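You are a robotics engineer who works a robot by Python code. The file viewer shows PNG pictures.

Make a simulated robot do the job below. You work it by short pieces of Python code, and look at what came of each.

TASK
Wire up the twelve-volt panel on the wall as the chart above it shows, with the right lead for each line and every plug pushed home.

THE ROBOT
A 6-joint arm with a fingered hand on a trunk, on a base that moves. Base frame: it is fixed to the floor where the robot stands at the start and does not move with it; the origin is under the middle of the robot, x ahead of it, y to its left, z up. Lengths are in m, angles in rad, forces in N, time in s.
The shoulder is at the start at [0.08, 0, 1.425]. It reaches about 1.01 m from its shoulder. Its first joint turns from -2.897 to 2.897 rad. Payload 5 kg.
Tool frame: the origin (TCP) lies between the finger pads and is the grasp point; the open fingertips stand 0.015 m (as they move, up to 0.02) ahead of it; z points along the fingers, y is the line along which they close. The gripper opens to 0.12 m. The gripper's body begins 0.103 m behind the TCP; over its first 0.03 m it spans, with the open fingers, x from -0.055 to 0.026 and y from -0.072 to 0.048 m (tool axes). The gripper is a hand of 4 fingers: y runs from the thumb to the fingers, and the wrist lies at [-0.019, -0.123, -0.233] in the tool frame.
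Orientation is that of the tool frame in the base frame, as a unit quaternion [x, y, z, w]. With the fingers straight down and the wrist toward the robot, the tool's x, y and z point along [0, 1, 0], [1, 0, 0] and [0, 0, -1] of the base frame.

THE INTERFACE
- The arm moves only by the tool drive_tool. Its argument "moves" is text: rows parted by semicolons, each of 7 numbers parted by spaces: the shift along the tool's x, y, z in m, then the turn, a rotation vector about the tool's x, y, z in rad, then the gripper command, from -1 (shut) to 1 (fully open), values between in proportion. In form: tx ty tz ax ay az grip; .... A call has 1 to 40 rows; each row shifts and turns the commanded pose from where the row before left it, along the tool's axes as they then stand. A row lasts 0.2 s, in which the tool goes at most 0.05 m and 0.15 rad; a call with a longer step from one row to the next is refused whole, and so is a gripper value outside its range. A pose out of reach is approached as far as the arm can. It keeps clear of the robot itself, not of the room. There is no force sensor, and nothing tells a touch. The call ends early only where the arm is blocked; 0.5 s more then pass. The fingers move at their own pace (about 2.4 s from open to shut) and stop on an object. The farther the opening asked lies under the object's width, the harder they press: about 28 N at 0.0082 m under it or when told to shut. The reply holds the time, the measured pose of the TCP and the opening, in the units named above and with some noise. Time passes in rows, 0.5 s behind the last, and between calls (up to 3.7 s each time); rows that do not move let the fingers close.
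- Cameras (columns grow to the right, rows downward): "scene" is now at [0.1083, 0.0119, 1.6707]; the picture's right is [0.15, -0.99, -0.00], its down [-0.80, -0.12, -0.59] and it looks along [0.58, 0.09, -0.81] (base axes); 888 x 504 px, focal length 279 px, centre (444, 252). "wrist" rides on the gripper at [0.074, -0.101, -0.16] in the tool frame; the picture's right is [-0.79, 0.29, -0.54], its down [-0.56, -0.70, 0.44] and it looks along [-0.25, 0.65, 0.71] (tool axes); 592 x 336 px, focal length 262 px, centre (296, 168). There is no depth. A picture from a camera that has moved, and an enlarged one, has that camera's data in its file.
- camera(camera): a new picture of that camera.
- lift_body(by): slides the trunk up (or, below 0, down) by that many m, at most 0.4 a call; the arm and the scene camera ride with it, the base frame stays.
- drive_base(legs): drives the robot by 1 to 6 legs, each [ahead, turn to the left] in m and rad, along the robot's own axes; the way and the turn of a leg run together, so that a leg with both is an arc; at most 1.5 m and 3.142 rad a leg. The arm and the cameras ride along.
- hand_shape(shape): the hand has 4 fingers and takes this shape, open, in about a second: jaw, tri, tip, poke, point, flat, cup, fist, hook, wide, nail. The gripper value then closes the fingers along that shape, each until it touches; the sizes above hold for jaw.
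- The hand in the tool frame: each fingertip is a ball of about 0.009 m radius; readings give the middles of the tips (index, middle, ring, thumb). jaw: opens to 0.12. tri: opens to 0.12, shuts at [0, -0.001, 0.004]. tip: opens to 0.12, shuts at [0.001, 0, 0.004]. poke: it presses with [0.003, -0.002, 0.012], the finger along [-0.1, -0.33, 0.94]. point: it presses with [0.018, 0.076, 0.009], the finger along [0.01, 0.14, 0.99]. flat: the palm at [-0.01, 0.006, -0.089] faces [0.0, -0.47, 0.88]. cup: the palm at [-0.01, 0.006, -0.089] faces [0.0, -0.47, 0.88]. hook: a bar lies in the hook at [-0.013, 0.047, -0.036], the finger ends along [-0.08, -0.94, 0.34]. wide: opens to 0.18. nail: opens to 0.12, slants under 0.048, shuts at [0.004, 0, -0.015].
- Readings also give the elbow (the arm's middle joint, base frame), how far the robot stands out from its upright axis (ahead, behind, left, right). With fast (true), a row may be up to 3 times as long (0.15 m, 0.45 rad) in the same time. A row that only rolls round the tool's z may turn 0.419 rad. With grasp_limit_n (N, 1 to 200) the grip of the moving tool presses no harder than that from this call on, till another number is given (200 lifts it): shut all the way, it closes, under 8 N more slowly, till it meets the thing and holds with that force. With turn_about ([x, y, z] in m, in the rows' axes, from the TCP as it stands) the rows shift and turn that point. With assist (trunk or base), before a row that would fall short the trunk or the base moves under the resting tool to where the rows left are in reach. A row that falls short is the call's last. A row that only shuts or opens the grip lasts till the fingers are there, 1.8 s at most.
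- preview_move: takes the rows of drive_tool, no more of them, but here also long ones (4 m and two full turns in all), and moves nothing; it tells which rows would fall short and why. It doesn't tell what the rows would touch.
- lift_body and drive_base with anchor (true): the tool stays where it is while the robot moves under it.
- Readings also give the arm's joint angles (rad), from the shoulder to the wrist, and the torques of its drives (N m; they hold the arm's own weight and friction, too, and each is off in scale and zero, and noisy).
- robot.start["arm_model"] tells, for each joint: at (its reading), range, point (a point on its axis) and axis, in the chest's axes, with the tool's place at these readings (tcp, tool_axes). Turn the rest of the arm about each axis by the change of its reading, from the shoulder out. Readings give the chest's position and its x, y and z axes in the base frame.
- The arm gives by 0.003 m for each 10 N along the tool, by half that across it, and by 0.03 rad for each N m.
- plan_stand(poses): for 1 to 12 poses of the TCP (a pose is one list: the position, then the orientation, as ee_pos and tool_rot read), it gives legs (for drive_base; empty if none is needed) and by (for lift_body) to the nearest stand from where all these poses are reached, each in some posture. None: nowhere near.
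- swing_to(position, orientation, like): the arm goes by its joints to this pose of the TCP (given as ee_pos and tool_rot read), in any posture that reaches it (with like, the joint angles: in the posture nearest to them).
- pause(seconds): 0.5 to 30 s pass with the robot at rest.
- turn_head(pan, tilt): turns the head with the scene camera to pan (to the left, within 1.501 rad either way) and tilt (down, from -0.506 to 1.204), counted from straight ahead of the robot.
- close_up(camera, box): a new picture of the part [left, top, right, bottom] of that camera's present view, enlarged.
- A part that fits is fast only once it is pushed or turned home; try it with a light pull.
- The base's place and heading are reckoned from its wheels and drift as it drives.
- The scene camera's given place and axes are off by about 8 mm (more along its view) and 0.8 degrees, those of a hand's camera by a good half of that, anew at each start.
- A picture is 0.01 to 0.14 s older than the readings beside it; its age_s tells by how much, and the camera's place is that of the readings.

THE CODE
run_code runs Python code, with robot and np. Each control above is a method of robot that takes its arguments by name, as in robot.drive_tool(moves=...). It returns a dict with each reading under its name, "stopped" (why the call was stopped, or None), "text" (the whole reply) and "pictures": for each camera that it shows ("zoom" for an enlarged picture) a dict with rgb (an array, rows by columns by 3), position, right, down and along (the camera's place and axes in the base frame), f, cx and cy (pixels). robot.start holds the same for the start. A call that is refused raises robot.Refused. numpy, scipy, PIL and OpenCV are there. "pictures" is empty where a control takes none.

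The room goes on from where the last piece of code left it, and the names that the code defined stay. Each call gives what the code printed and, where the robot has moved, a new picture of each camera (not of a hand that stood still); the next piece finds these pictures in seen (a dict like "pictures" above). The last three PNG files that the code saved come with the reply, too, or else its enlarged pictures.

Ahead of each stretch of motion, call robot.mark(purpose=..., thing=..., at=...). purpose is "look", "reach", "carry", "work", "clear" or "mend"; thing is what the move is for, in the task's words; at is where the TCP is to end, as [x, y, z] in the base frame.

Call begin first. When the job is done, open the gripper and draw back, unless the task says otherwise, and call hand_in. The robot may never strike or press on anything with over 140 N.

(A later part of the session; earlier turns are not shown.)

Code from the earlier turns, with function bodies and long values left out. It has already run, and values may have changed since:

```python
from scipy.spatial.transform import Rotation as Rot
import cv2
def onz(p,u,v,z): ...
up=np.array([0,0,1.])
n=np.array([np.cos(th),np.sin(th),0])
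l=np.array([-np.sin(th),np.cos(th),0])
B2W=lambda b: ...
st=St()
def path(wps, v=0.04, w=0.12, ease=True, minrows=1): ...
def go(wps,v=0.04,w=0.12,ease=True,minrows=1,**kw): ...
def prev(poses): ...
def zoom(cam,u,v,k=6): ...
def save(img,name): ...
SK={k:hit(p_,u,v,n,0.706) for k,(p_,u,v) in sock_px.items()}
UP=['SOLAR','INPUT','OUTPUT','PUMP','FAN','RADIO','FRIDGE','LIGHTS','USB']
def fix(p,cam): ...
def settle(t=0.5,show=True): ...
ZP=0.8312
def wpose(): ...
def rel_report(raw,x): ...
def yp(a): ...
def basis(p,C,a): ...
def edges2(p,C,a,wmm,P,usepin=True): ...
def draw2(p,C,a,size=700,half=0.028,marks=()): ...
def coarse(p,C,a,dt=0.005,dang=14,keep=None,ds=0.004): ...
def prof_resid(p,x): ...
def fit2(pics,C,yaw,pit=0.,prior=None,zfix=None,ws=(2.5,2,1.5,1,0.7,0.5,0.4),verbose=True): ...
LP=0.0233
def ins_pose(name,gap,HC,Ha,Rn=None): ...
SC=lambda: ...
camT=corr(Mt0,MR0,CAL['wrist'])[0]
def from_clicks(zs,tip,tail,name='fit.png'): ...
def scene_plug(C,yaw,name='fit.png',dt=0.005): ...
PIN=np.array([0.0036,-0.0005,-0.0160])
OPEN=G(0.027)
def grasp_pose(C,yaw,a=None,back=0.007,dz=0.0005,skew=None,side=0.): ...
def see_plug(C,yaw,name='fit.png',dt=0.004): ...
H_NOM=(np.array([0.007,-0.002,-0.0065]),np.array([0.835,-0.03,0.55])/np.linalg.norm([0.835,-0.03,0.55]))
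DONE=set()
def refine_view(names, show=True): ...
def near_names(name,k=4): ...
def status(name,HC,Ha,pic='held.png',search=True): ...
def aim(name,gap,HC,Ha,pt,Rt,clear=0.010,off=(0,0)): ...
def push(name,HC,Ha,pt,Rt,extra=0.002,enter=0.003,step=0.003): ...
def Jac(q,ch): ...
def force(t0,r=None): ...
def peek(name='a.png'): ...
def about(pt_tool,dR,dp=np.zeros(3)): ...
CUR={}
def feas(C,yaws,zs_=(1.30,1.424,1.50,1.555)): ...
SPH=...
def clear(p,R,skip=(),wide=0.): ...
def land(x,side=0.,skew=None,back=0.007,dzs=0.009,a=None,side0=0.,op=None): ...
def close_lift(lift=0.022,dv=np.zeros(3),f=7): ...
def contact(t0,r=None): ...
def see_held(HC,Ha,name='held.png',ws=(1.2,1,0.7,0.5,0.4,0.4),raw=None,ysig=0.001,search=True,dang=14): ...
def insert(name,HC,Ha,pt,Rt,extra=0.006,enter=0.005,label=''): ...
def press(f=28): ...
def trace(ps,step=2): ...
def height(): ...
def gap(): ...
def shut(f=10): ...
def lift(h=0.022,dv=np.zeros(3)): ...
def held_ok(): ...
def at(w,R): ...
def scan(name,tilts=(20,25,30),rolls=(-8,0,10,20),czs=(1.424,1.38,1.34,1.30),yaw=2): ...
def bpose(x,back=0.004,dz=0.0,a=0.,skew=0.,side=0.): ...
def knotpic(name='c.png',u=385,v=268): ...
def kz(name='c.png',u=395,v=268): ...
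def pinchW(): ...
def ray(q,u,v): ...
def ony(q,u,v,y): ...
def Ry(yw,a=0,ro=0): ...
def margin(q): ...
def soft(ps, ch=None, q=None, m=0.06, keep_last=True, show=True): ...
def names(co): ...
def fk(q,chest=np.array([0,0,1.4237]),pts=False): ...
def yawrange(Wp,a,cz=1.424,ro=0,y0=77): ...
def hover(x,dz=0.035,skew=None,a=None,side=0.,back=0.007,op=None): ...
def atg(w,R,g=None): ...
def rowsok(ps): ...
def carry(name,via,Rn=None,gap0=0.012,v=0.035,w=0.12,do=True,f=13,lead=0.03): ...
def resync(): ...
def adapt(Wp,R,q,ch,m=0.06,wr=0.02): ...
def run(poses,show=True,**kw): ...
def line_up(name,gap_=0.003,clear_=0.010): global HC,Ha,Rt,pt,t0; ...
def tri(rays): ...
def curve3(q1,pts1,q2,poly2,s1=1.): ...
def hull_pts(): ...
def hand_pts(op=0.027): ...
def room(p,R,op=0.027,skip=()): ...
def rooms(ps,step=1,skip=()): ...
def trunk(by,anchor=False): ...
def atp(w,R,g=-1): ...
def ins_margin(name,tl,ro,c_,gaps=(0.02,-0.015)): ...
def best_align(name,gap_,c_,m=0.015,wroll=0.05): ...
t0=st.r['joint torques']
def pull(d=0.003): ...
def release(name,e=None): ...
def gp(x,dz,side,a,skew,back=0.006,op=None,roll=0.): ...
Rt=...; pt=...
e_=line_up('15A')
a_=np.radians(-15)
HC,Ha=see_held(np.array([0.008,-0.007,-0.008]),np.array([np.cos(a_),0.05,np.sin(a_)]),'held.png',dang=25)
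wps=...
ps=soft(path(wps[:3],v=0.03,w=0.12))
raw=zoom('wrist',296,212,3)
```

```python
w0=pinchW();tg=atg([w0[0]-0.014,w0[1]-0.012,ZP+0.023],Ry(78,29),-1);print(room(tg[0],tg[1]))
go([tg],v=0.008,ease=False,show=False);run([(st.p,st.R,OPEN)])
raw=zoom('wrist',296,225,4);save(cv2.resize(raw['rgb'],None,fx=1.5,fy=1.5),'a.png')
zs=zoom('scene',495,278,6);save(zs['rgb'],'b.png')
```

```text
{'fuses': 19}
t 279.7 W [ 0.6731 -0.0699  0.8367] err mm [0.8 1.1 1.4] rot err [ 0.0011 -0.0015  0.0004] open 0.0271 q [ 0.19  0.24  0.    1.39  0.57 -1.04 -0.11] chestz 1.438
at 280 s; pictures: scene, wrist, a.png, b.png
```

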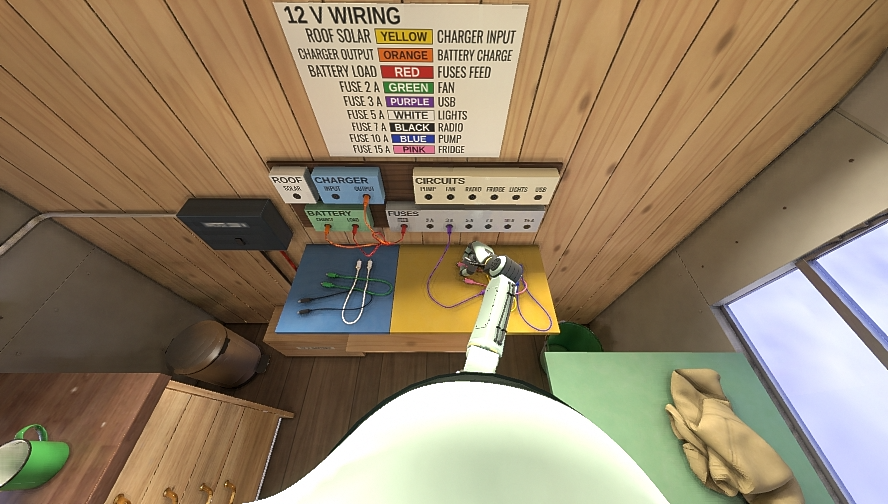

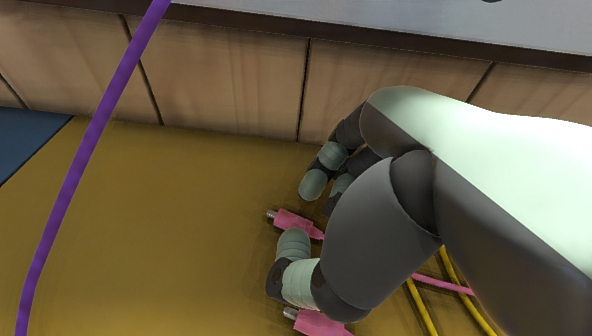

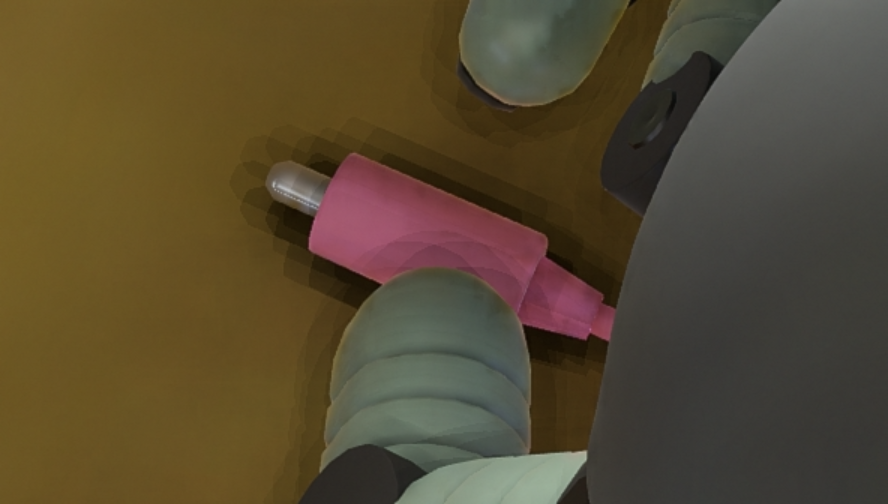

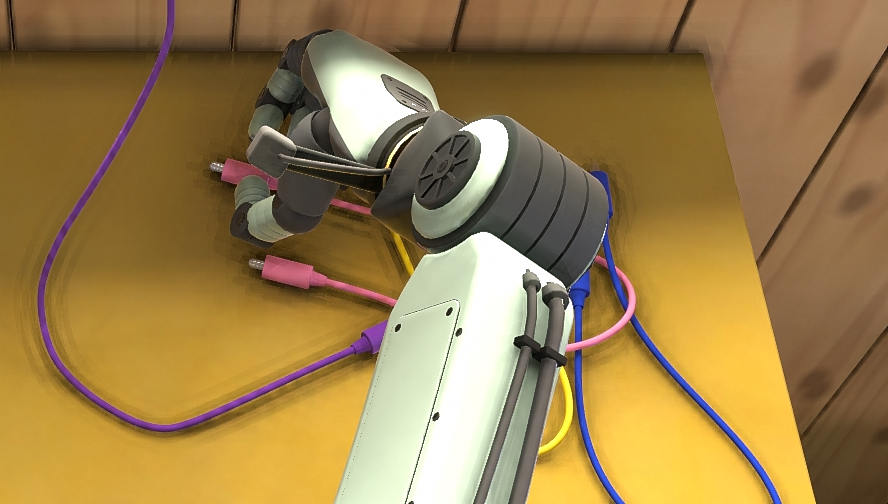

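```python
def wplug(raw,tip,tail,s=1.5,name='fit.png'):
    q_=fix(raw,'wrist');A_=onz(q_,tip[0]/s,tip[1]/s,ZP);B_=onz(q_,tail[0]/s,tail[1]/s,ZP);d_=B2W(A_-B_)
    return see_plug((A_+B_)/2,np.arctan2(d_[1],d_[0]),name)[0]
xp=wplug(raw,(268,178),(598,318));CUR['pink1']=xp
CUR['pink2']=from_clicks(zs,(249,264),(327,283),None)
A32=np.radians(32);tg=gp(xp,0.0,0,A32,np.radians(4),back=0.0065);print(clear(tg[0],tg[1],skip=('pink1',)),room(tg[0],tg[1]))
robot.mark(purpose='mend',thing='grip the pink plug anew',at=tg[0].round(3).tolist())
go([gp(xp,0.012,0,A32,np.radians(4),back=0.0065),tg],v=0.009,ease=False)
if height()<4 and shut(10):
    HC,Ha=see_held(*H_NOM,'held.png')
```

```text
W [ 0.6749 -0.0694  0.8281] yaw 70.9 pit -0.0 n [(69, 24)] med 0.12 sd [0.1 0.1 0. ] [0.4 0.1] dr 0.03
W [ 0.6081 -0.0902  0.8281] yaw 73.7 pit -0.0 n [(56, 16)] med 0.13 sd [0.2 0.3 0. ] [1.  0.1] dr 0.07
[('pink2', 'thbI', -3.8), ('yellow1', 'rngP', -1.1)] {}
t 280.8 W [ 0.6773 -0.0695  0.8144] err mm [2.6 0.9 1.8] rot err [-0.0013 -0.0054  0.0026] open 0.0277 q [ 0.2   0.24  0.    1.3   0.63 -0.94 -0.12] chestz 1.4387
pinch height over plug axis 2.9 [-2.79, 17.41, -1.33, 10.2, 0.04, 0.69, -0.36]
shut 0.7 s, tips apart 34.3
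tips apart 25.3
W [ 0.6708 -0.0672  0.8289] yaw 78.2 pit 1.6 n [(53, 26)] med 0.23 sd [0.5 0.1 0.7] [0.8 1.2] dr -0.08
HC [  7.5  -4.3 -11.3] tilt 30.5 skew -3.2 pin [27.5 -5.6  0.5] ym -3.3 s -5.9 cam clear 16
at 283 s; pictures: scene, wrist, fit.png, held.png
```

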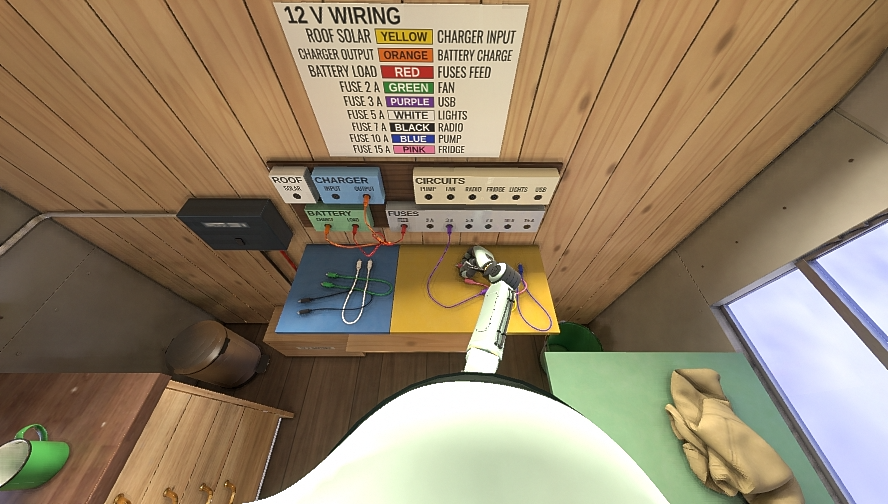

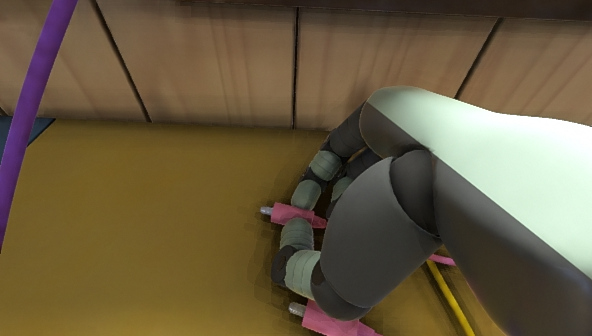

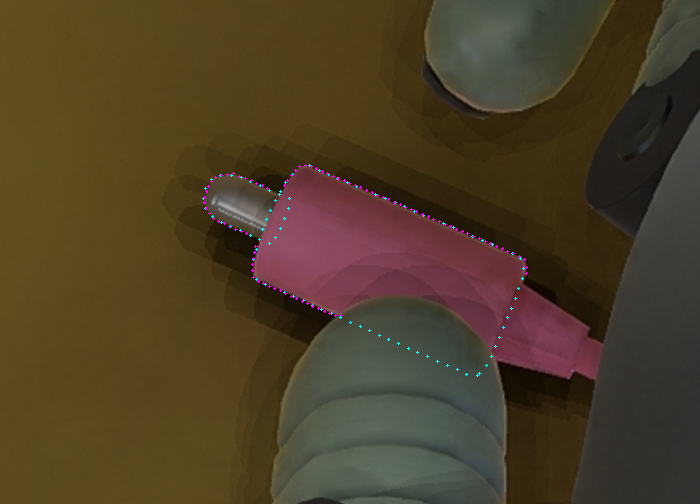

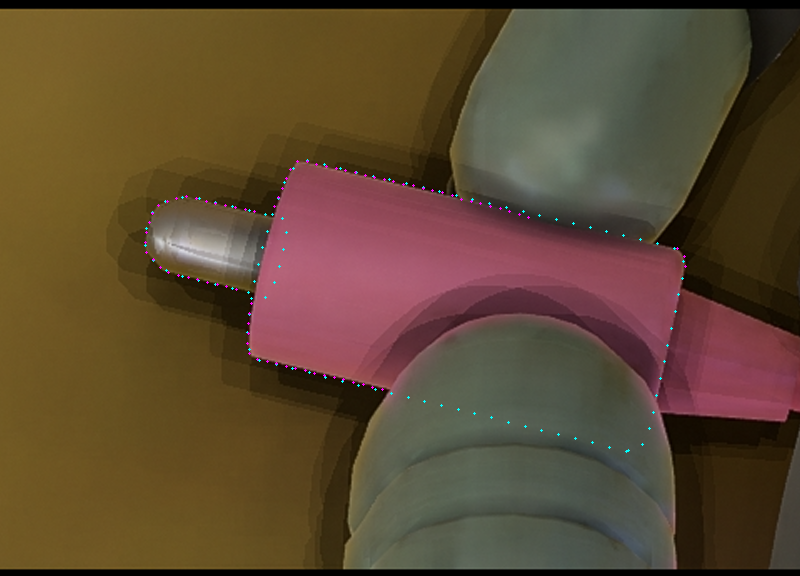

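```python
CAMC=camT-np.array([-0.25,0.65,0.71])*0.012
def aim(name,gap,HC,Ha,pt,Rt,clear=0.004,off=(0,0)):
    # smallest misalignment that leaves the hand camera clear of the boxes at the pressed pose
    a=Rt@Ha;v=np.cross(a,n);R0=Rot.from_rotvec(v/max(1e-9,np.linalg.norm(v))*np.arccos(np.clip(a@n,-1,1))).as_matrix()@Rt
    PP=HC+Ha*((PIN-HC)@Ha);s=float((PIN-HC)@Ha);roomn=0.036 if name in UP else 0.0
    def slack(R): return roomn+(0.0141-s-0.003)-(R@(CAMC-PP))@n-0.017-clear
    R=R0;ang=0
    if slack(R0)<0:
        ax=np.cross(n,R0@(CAMC-PP));ax/=np.linalg.norm(ax)
        while slack(R)<0: ang+=0.002;R=Rot.from_rotvec(ax*ang).as_matrix()@R0
    pd=SK[name]-n*gap+l*off[0]+up*off[1]-R@(HC+Ha*LP);st.mis=np.degrees(ang)
    print('left over misalignment %.1f deg'%st.mis)
    return st.p+(pd-pt),R@Rt.T@st.R
def line_up(name,gap_=0.003,clear_=0.004):
    global HC,Ha,pt,Rt,t0
    p,R=aim(name,gap_,HC,Ha,pt,Rt,clear=clear_);go([(p,R,-1)],v=0.004,w=0.05,ease=False,show=False);settle(0.5,False);t0=st.r['joint torques']
    HC,Ha,pt,Rt=status(name,HC,Ha,search=False)
    e=B2W(pt+Rt@(HC+Ha*LP)-SK[name]);st.mis=np.degrees(np.arccos(Rt@Ha@n));return np.hypot(e[1],e[2])
robot.mark(purpose='carry',thing='pink plug to 15 A',at=ins_pose('15A',0.01,HC,Ha)[0].round(3).tolist())
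w0=pinchW()
ps=carry('15A',[atg(w0+[-0.006,-0.003,0.02],st.R),atg([0.648,-0.115,0.915],Ry(58,32)),atg([0.645,-0.21,0.972],Ry(26,32))],Rn=Ry(0,32),do=False,v=0.028,lead=0.02,gap0=0.014);rooms(ps)
run(ps,grasp_limit_n=14);settle(0.5,False);print(st.r['fingertips'])
HC,Ha,pt,Rt=status('15A',HC,Ha)
aim('15A',0.003,HC,Ha,pt,Rt);
```

```text
lean [0, 0, 0, 0, 0, 0, 0, 0, 0, 0, 0, 0, 0, 0, 0, 0] max dq [0.03 0.04 0.   0.13 0.09 0.05 0.14] end q [ 0.13  0.33  0.    1.64 -0.54 -1.35  1.48]
clearances (mm,row) {'fuses': (23, 1)}
t 286.4 W [ 0.685  -0.279   0.9734] err mm [-0.8  0.6  0.8] rot err [ 0.0018  0.0017 -0.0004] open 0.0048 q [ 0.13  0.33  0.    1.64 -0.53 -1.36  1.47] chestz 1.4378
[[0.0051, 0.0103, -0.0143], [-0.0106, -0.0029, -0.0707], [-0.0332, -0.0051, -0.0781], [0.003, -0.0175, -0.016]]
sockets [('15A', np.float64(0.6)), ('10A', np.float64(0.5))] shift [ 0.1 -0.4 -0.4] vs cmd [-1.4  0.2 -0.2]
W [ 0.6851 -0.2746  0.985 ] yaw 1.3 pit 2.3 n [(49, 26)] med 0.34 sd [0.2 0.4 0.7] [0.8 1.2] dr -0.17
HC [  6.7  -4.4 -10.3] tilt 28.1 skew -4.3 pin [27.2 -6.2  0.7] ym -4.0 s -5.7 cam clear 7
PIN vs 15A fwd/left/up mm [-15.6   0.8  -0.5] yaw 1.3 pitch 2.3
left over misalignment 0.8 deg
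at 287 s; pictures: scene, wrist, held.png
```

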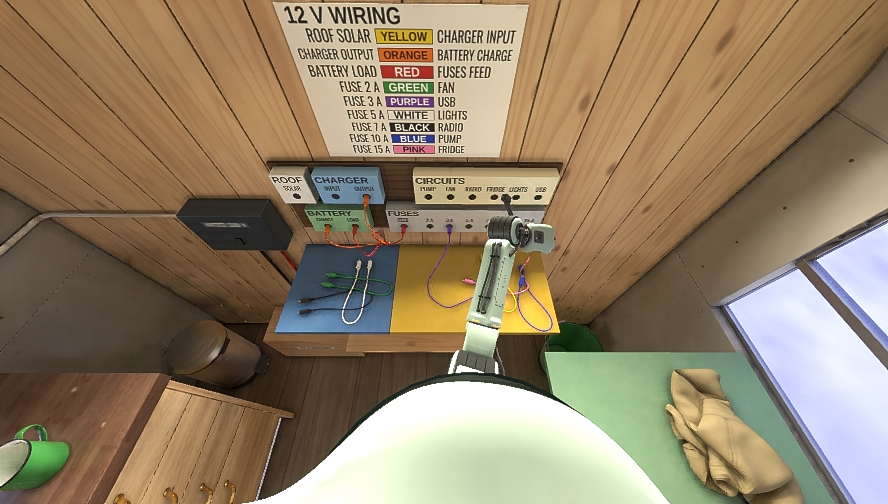

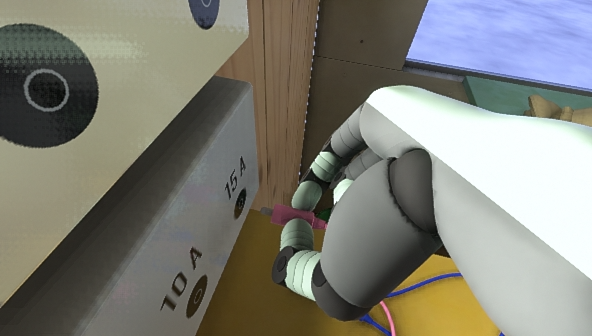

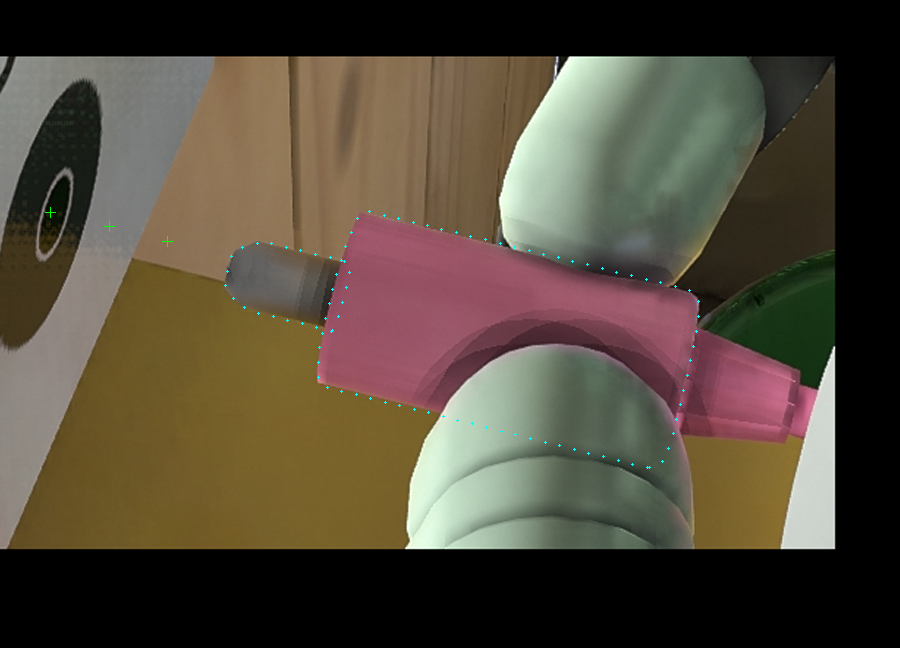

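```python
def plug_in(name,label,extra=0.009,f=26,tol=0.0013):
    global HC,Ha,pt,Rt
    e_=line_up(name)
    if e_>tol and st.mis<8: e_=line_up(name)
    if e_>0.0018 or st.mis>7.5: print('NOT lined up',e_,st.mis);return False
    k0=wpose()
    F=insert(name,HC,Ha,pt,Rt,extra=extra,label=label)
    k1=wpose();H2,a2=see_held(HC,Ha,None,search=False)
    dR=k1[1]@k0[1].T;p2=pt+k1[0]-k0[0];R2=dR@Rt;e=B2W(p2+R2@(H2+a2*LP)-SK[name])*1000;ang=np.degrees(np.arccos(R2@a2@n));print('pin now',e.round(1),'angle %.1f'%ang)
    if e[0]<1.5 or ang>8.5 or F[0]>7: print('NOT entered');return False
    press(f);return True
ok=plug_in('15A','pink')
```

```text
left over misalignment 0.8 deg
sockets [('15A', np.float64(-0.2)), ('10A', np.float64(0.9)), ('LIGHTS', np.float64(-0.0))] shift [-1.1  0.2 -1.3] vs cmd [-1.   0.7 -0.6]
W [ 0.6993 -0.276   0.9864] yaw 0.4 pit 1.2 n [(49, 24)] med 0.32 sd [0.2 0.4 0.7] [0.9 1.4] dr -0.16
HC [ 6.5 -4.1 -9.7] tilt 27.7 skew -4.2 pin [27.1 -5.8  1.1] ym -4.0 s -5.8 cam clear 7
PIN vs 15A fwd/left/up mm [-2.5  0.1 -0.7] yaw 0.4 pitch 1.2
entered [4.6 0.5 0.4] [ 0.1  0.6 -0.4]
W [ 0.7049 -0.2763  0.986 ] yaw 1.6 pit -2.3 n [(48, 19)] med 0.40 sd [0.2 0.4 0.8] [1.1 1.7] dr -0.17
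HC [  5.9  -3.7 -10.4] tilt 31.3 skew -5.5 pin [25.7 -6.   1.6] ym -3.1 s -5.2 cam clear 14
pin now [ 3.   0.3 -2.6] angle 2.8
pressed [14.7 -2.   2.6] [-5.8  1.4  0.3] [0.0048, 0.0095, -0.0136] [0.0015, -0.0162, -0.0169]
at 291 s; pictures: scene, wrist, held.png, b.png, a.png
```

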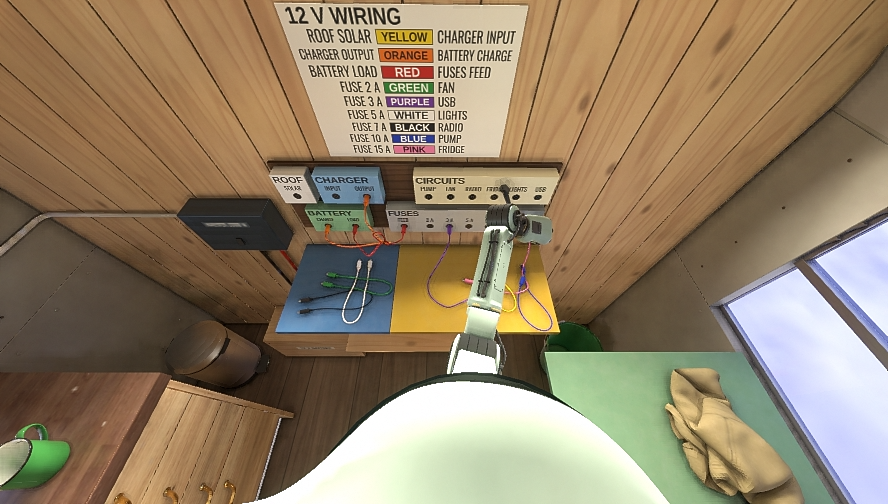

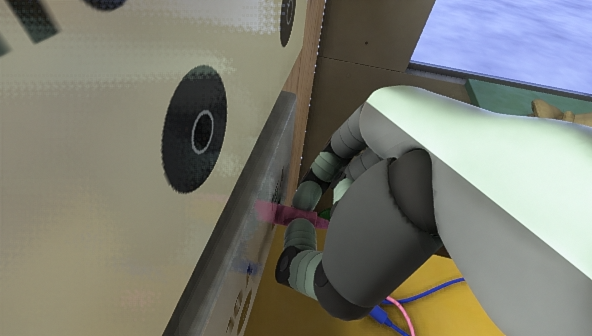

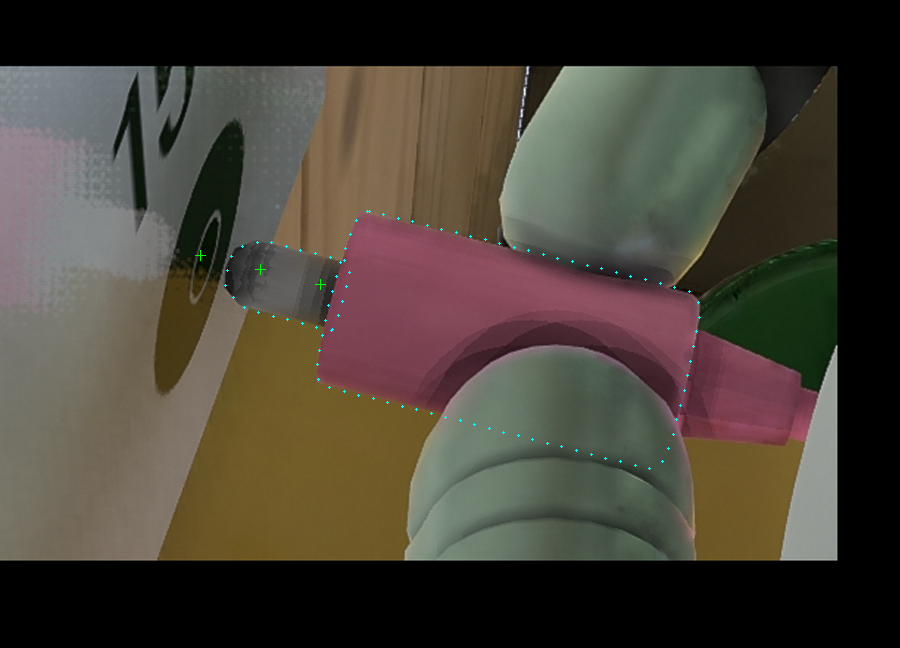

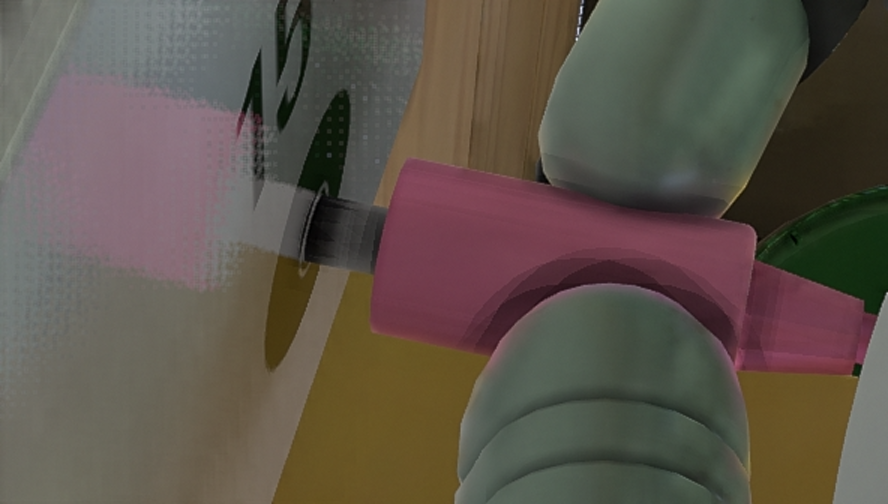

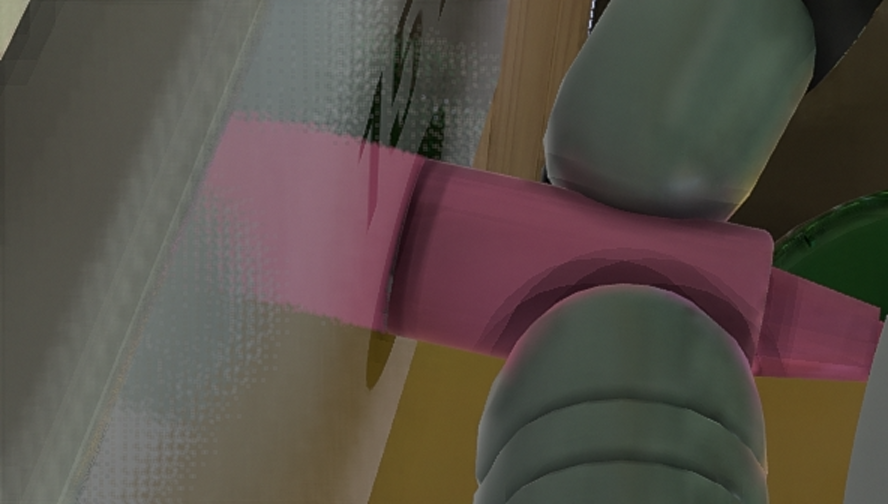

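```python
pull(0.003);DONE.add('15A');release('15A');peek('a.png')
xy=CUR['yellow1'];A31=np.radians(31);SKy=np.radians(17)
w0=pinchW();h=hover(xy,0.03,a=A31,back=0.006,skew=SKy,side=0.003)
wps=[atg(w0+[-0.022,0,0.028],st.R),atg([0.655,-0.215,1.015],Ry(12,32)),atg([0.655,-0.16,0.925],Ry(27,31)),h]
ps=soft(path(wps,v=0.03,w=0.12),m=0.03);rooms(ps)
robot.mark(purpose='reach',thing='yellow plug for INPUT',at=grasp_pose(xy[:3],xy[3],a=A31,back=0.006,skew=SKy,side=0.016)[0].round(3).tolist())
run(ps)
xy,raw=see_plug(xy[:3],xy[3],'fit.png',dt=0.008);rel_report(raw,xy);height()
zs=zoom('scene',505,278,6);save(zs['rgb'],'b.png')
```

```text
pull [-0.1 -1.6  3.5] [ 1.9  0.6 -0.8]
lean [0, 0, 0, 0, 0, 0, 0, 0, 0, 0, 0, 0] max dq [0.02 0.08 0.   0.11 0.08 0.09 0.1 ] end q [ 0.03  0.18  0.    1.47 -0.25 -0.87  1.14]
clearances (mm,row) {'fuses': (13, 0), 'circuits': (12, 0), '15A': (7, 0)}
t 297.1 W [ 0.7053 -0.1331  0.8424] err mm [ 1.   1.8 -0.1] rot err [ 0.0004 -0.0012 -0.0008] open 0.0275 q [ 0.03  0.18  0.    1.46 -0.26 -0.86  1.14] chestz 1.4378
W [ 0.7039 -0.1473  0.8281] yaw 9.0 pit -0.0 n [(93, 23)] med 0.13 sd [0.1 0.1 0. ] [0.3 0.1] dr 0.03
tip 0 fwd/left/up mm [ 9.5 -9.8 28.3]
tip 3 fwd/left/up mm [-8.1 33.  29.7]
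pinch height over plug axis 29.5 [-2.84, 19.64, -1.9, 12.31, -0.51, 1.37, -0.23]
at 297 s; pictures: scene, wrist, a.png, fit.png, b.png
```

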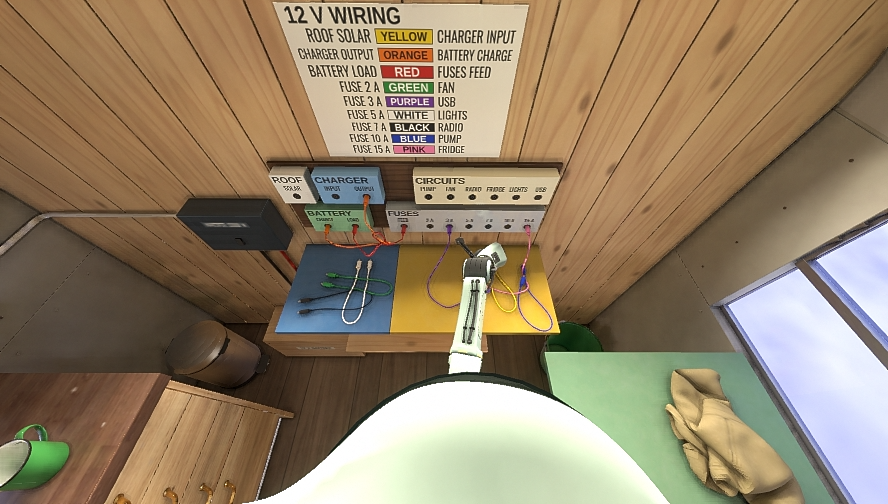

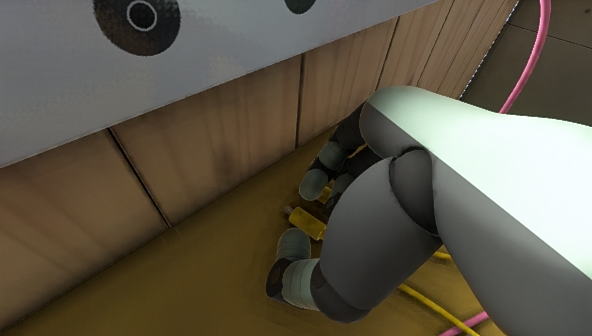

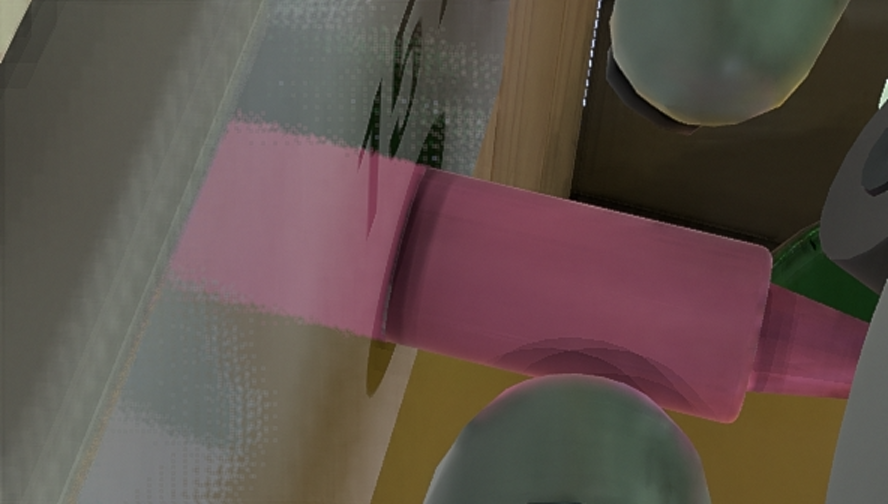

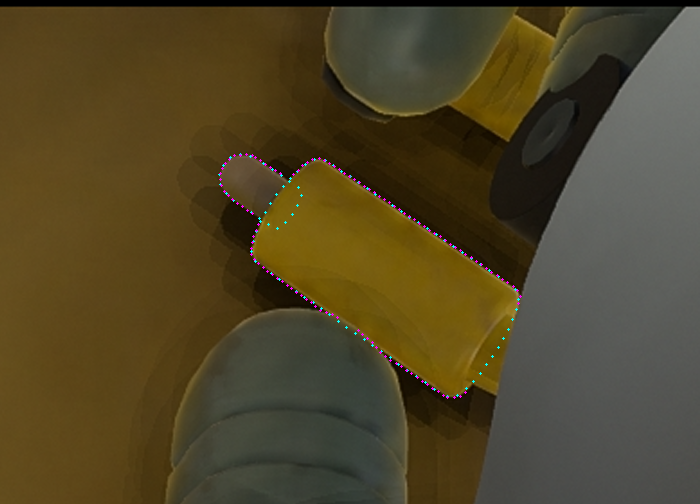

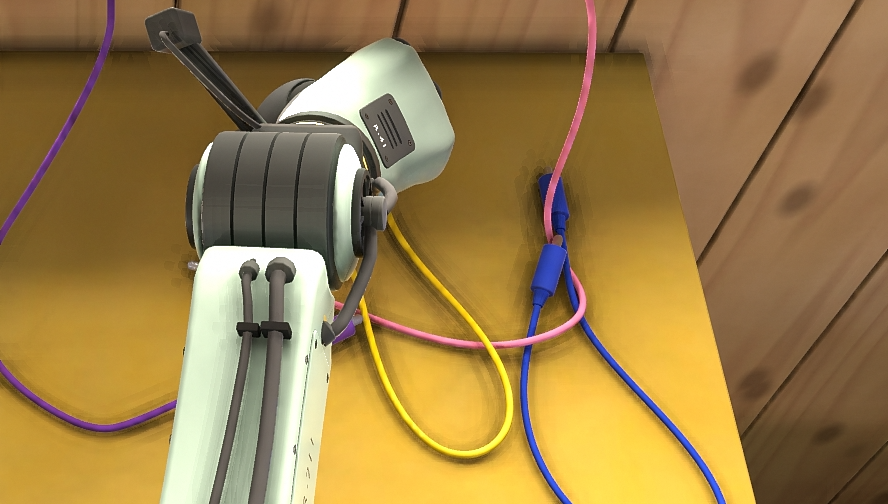

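```python
A26=np.radians(26);SKy=np.radians(18)
wps=[gp(xy,0.016,0.0,A26,SKy,back=0.036),gp(xy,0.004,0.002,A26,SKy,back=0.041),gp(xy,0.003,0.018,A26,SKy,back=0.039),gp(xy,0.004,0.032,A26,SKy,back=0.030)]
ps=path(wps,v=0.009,ease=False);rooms(ps);run(ps);height()
raw=zoom('wrist',285,205,4);save(cv2.resize(raw['rgb'],None,fx=1.5,fy=1.5),'a.png')
```

```text
clearances (mm,row) {}
t 299.6 W [ 0.6747 -0.1166  0.8165] err mm [1.9 2.5 0.4] rot err [ 0.0041 -0.0048 -0.005 ] open 0.0275 q [-0.04  0.14  0.    1.48 -0.39 -0.94  1.26] chestz 1.4378
pinch height over plug axis 4.1 [-2.28, 17.48, -1.21, 12.71, -0.7, 1.09, -0.26]
at 300 s; pictures: scene, wrist, a.png
```

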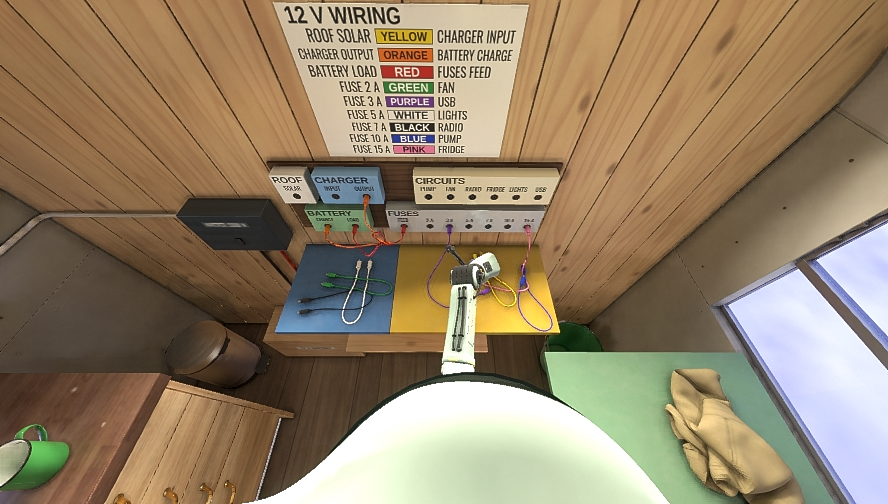

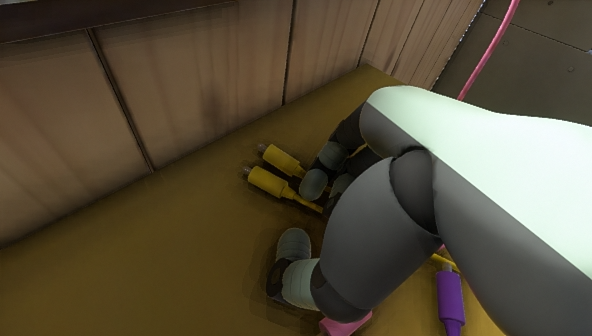

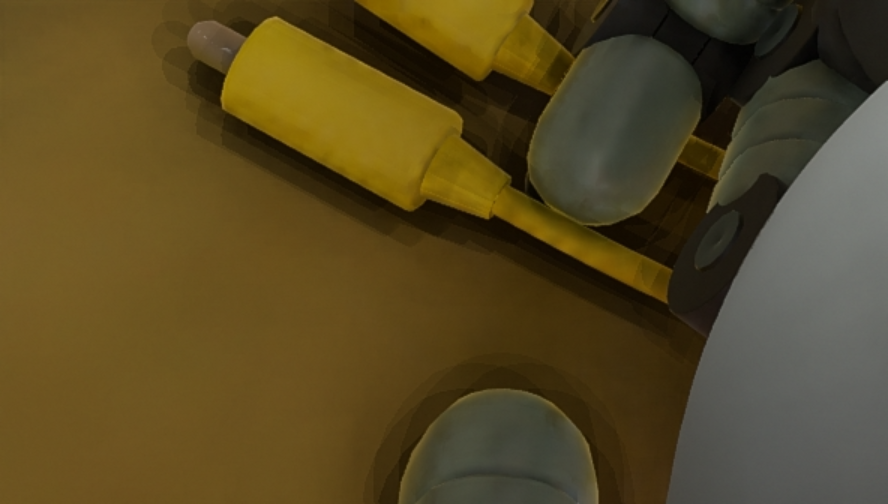

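```python
run([(st.p,st.R,-1.0)],grasp_limit_n=5,show=False);print(gap())
w0=pinchW();yw0=np.degrees(xy[3]+SKy)
wps=[atg(w0+[0,0.001,0.008],Ry(yw0+3,25)),atg(w0+[0,0.008,0.009],Ry(yw0+16,25)),atg(w0+[0.002,0.012,0.002],Ry(yw0+22,25))]
ps=path(wps,v=0.008,w=0.08,ease=False);rooms(ps);run(ps,show=False)
run([(st.p,st.R,OPEN)]);height()
raw=zoom('wrist',285,205,4);save(cv2.resize(raw['rgb'],None,fx=1.5,fy=1.5),'a.png')
```

```text
0.0184
clearances (mm,row) {}
t 304.2 W [ 0.6751 -0.1046  0.8187] err mm [1.2 1.4 0.7] rot err [ 0.0046  0.0033 -0.0014] open 0.0262 q [ 0.08  0.14  0.    1.48  0.03 -0.87  0.63] chestz 1.4377
pinch height over plug axis 6.5 [-2.01, 17.44, -0.94, 12.74, -0.07, 1.36, -0.18]
at 304 s; pictures: scene, wrist, a.png
```

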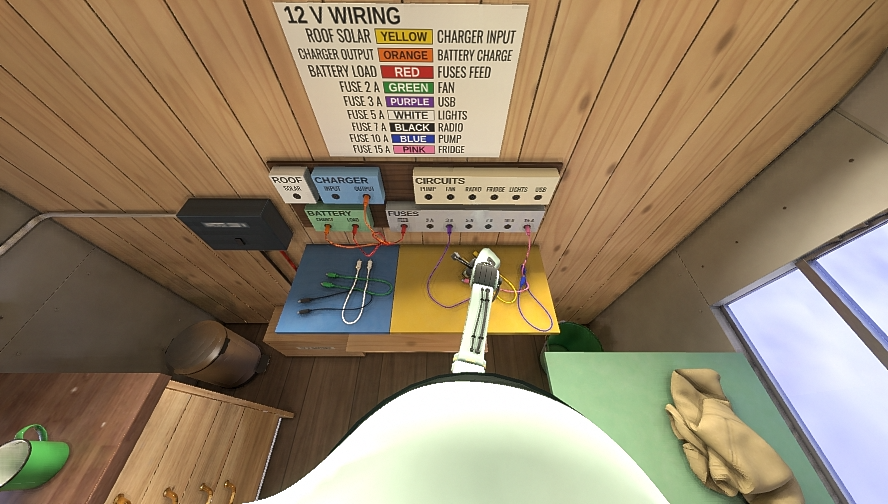

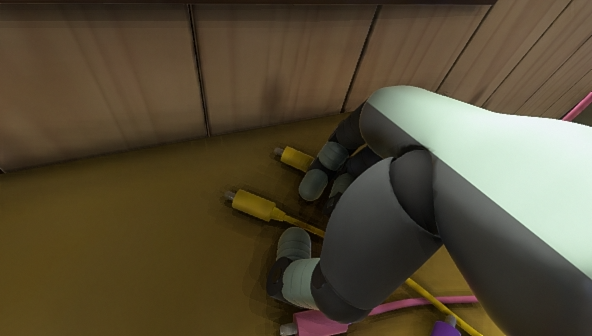

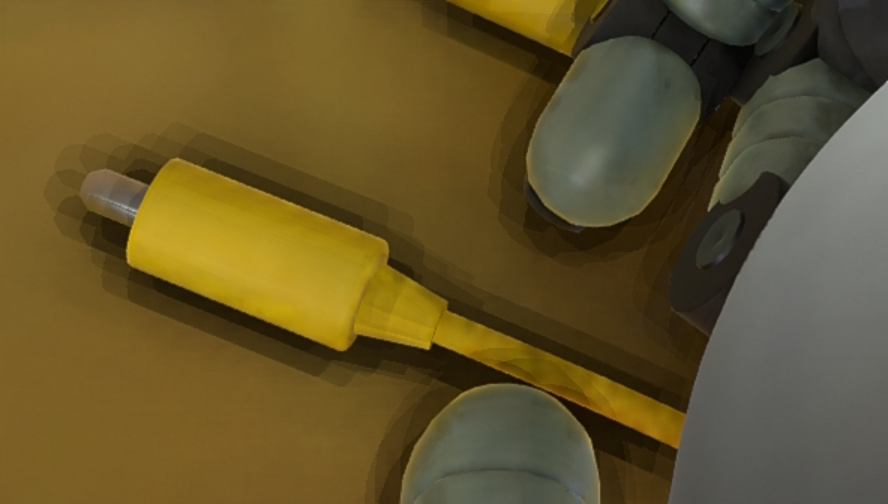

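```python
xy=wplug(raw,(84,186),(440,325));CUR['yellow1']=xy
q_=fix(robot.camera(camera='wrist')['pictures']['wrist'],'wrist');A_=onz(q_,275,151,ZP);B_=onz(q_,308,163,ZP);d_=(A_-B_)/np.linalg.norm(A_-B_)
CUR['yellow2']=np.r_[A_-d_*LP,yp(d_)[0]];print(B2W(CUR['yellow2'][:3]),np.degrees(CUR['yellow2'][3]))
CUR['pink2']=wplug(robot.camera(camera='wrist')['pictures']['wrist'],(281,330),(346,320),s=1,name=None)
CUR.pop('pink1',None)
for sk in (0,8,15):
    tg=gp(xy,0.002,0,A32,np.radians(sk),back=0.0065);print(sk,clear(tg[0],tg[1],skip=('yellow1',)),room(tg[0],tg[1]),'cam',B2W(tg[0]+tg[1]@CAMC).round(3),'knuckle',B2W(tg[0]+tg[1]@np.array(SPH['rngP'][0])).round(3))
```

```text
W [ 0.6933 -0.0777  0.8281] yaw 46.0 pit -0.0 n [(97, 24)] med 0.10 sd [0.1 0.1 0. ] [0.3 0.1] dr -0.01
[ 0.7232 -0.1286  0.8281] 46.578707251106714
W [ 0.6089 -0.0881  0.8281] yaw 77.3 pit 0.0 n [(38, 19)] med 0.14 sd [0.1 0.1 0. ] [0.4 0.1] dr -0.01
0 [] {} cam [ 0.598 -0.024  0.996] knuckle [ 0.677 -0.135  0.831]
8 [('yellow2', 'idxD', 2.9)] {} cam [ 0.591 -0.037  0.996] knuckle [ 0.684 -0.136  0.831]
15 [] {} cam [ 0.586 -0.049  0.996] knuckle [ 0.691 -0.136  0.831]
at 304 s; pictures: fit.png
```

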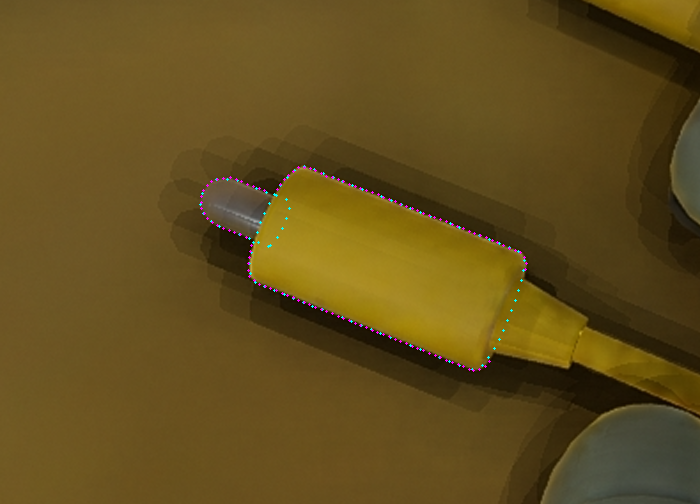

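```python
A33=np.radians(33);SKy=np.radians(5)
go([gp(xy,0.007,0,A31,SKy,back=0.018),gp(xy,0.0,0,A33,SKy,back=0.0062)],v=0.009,w=0.08,ease=False)
if height()<4 and shut(10):
    HC,Ha=see_held(*H_NOM,'held.png')
```

```text
t 305.5 W [ 0.6967 -0.0788  0.8146] err mm [ 3.7 -0.7  1.9] rot err [-0.0052 -0.0025 -0.0051] open 0.0268 q [ 0.07  0.16  0.    1.4   0.18 -0.74  0.58] chestz 1.4381
pinch height over plug axis 3.5 [-3.55, 15.1, -1.23, 11.09, -0.06, 0.71, -0.26]
shut 1.7 s, tips apart 26.1
W [ 0.6912 -0.0747  0.829 ] yaw 49.2 pit -0.7 n [(48, 24)] med 0.17 sd [0.4 0.1 0.7] [0.8 1.2] dr -0.09
HC [  6.5  -3.7 -11.1] tilt 33.7 skew 1.6 pin [25.8 -3.1  1.8] ym -3.5 s -5.0 cam clear 32
at 307 s; pictures: scene, wrist, held.png
```

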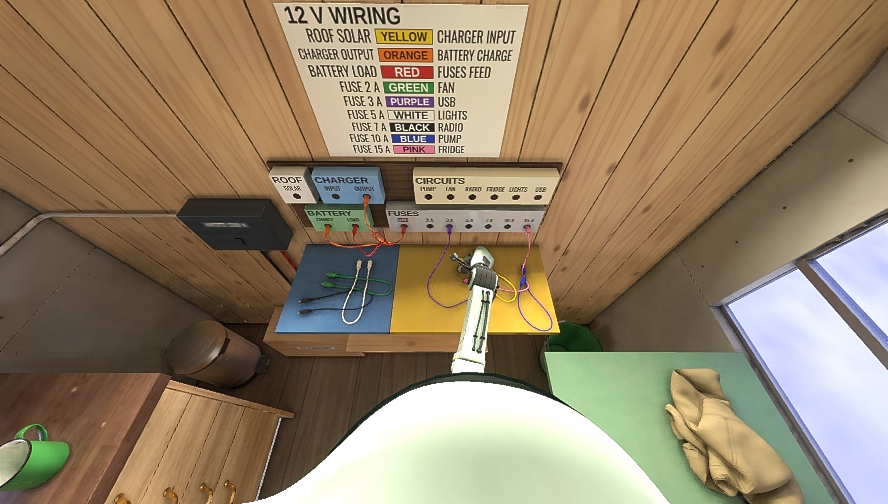

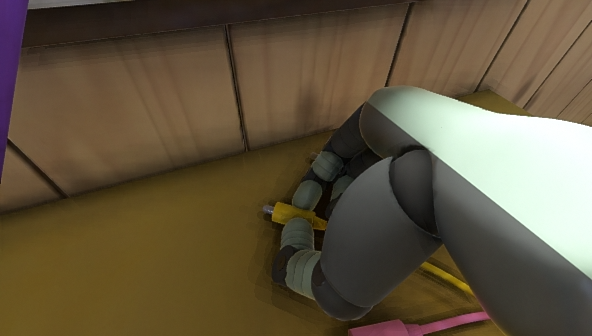

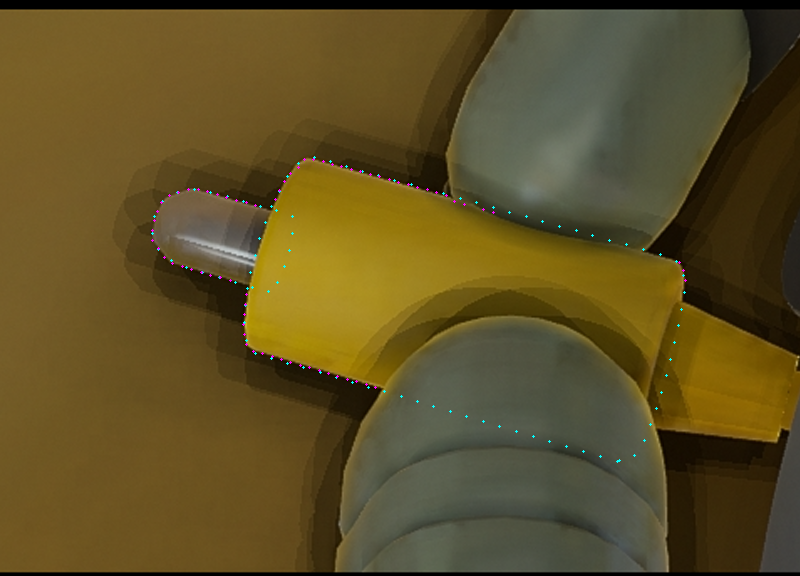

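```python
w0=pinchW();yw0=np.degrees(xy[3]+SKy)
def test(wps,v=0.045,m=0.05):
    ps=soft(path(wps,v=v,w=0.12),m=m);rooms(ps);print(rowsok(ps),len(ps),prev(ps).split('\n')[0]);return ps
common=[atg(w0+[-0.01,-0.004,0.02],st.R),atg([0.645,-0.115,0.90],Ry(45,37))]
psA=test(common+[atg([0.635,-0.15,1.05],Ry(20,50)),atg([0.645,-0.16,1.22],Ry(0,62)),atg([0.645,-0.15,1.335],Ry(-5,68)),atg([0.60,-0.02,1.355],Ry(-8,70)),atg([0.555,0.17,1.355],Ry(-5,70))])
psB=test(common+[atg([0.605,-0.13,1.05],Ry(65,50)),atg([0.60,-0.12,1.22],Ry(85,62)),atg([0.595,-0.10,1.335],Ry(92,68)),atg([0.54,0.03,1.355],Ry(100,70)),atg([0.50,0.21,1.355],Ry(110,70))])
```

```text
lean [0, 0, 0, 0, 0, 0, 0, 0, 0, 0, 0, 0, 0, 0, 0, 0, 0, 0, 0, 0, 0, 0, 0, 0, 0] max dq [0.14 0.09 0.   0.13 0.14 0.08 0.14] end q [-1.01  0.56  0.    2.16 -1.5  -1.84  1.8 ]
clearances (mm,row) {}
True 25 every row is in reach
lean [0, 0, 0, 0, 0, 0, 0, 0, 0, 0, 0, 0, 0, 0, 0, 0, 0, 0, 0, 0, 0, 0, 0] max dq [0.1  0.08 0.   0.13 0.18 0.13 0.15] end q [-0.1   0.5   0.    2.3   1.22 -1.74  1.02]
clearances (mm,row) {}
True 23 every row is in reach
at 307 s; pictures: scene, wrist
```

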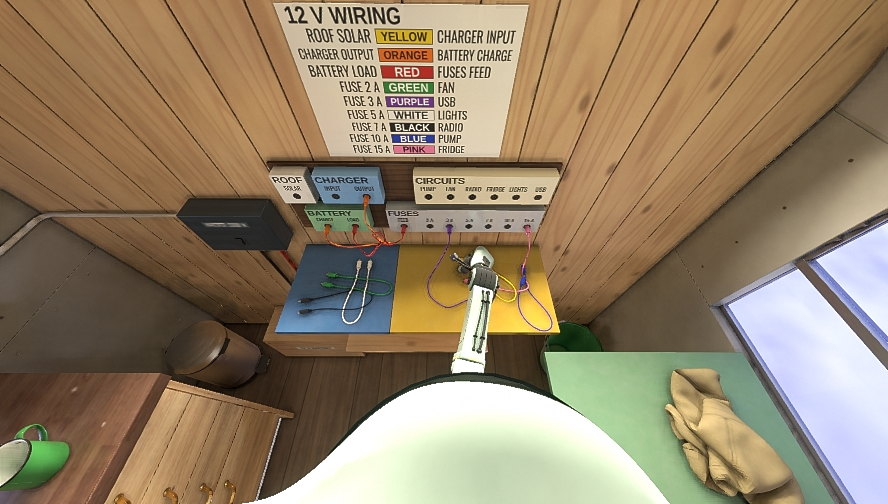

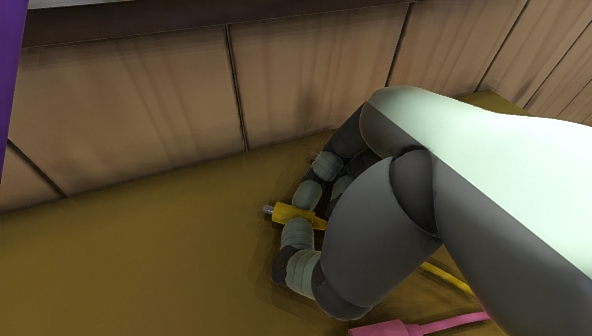

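```python
robot.mark(purpose='carry',thing='yellow plug to INPUT, the whole lead lifted clear of the others',at=ins_pose('INPUT',0.01,HC,Ha)[0].round(3).tolist())
ps=soft(path(common+[atg([0.635,-0.15,1.05],Ry(20,50)),atg([0.645,-0.16,1.22],Ry(0,62)),atg([0.64,-0.15,1.345],Ry(-5,70))],v=0.04,w=0.12),m=0.05)
run(ps,grasp_limit_n=14);print(st.r['fingertips'])
zs=zoom('scene',500,265,4);save(zs['rgb'],'b.png')
```

```text
lean [0, 0, 0, 0, 0, 0, 0, 0, 0, 0, 0, 0, 0, 0, 0, 0] max dq [0.05 0.07 0.   0.13 0.1  0.08 0.15] end q [-0.16  0.45  0.    2.35 -0.73 -1.6   1.59]
t 310.9 W [ 0.6539 -0.152   1.3357] err mm [ 0.2 -0.3 -0.4] rot err [ 0.0014  0.0006 -0.0001] open 0.0059 q [-0.16  0.46  0.    2.35 -0.74 -1.61  1.58] chestz 1.4382
[[0.0049, 0.0099, -0.0138], [-0.0111, -0.0028, -0.0694], [-0.0327, -0.0052, -0.0774], [0.0033, -0.0162, -0.0169]]
at 311 s; pictures: scene, wrist, b.png
```

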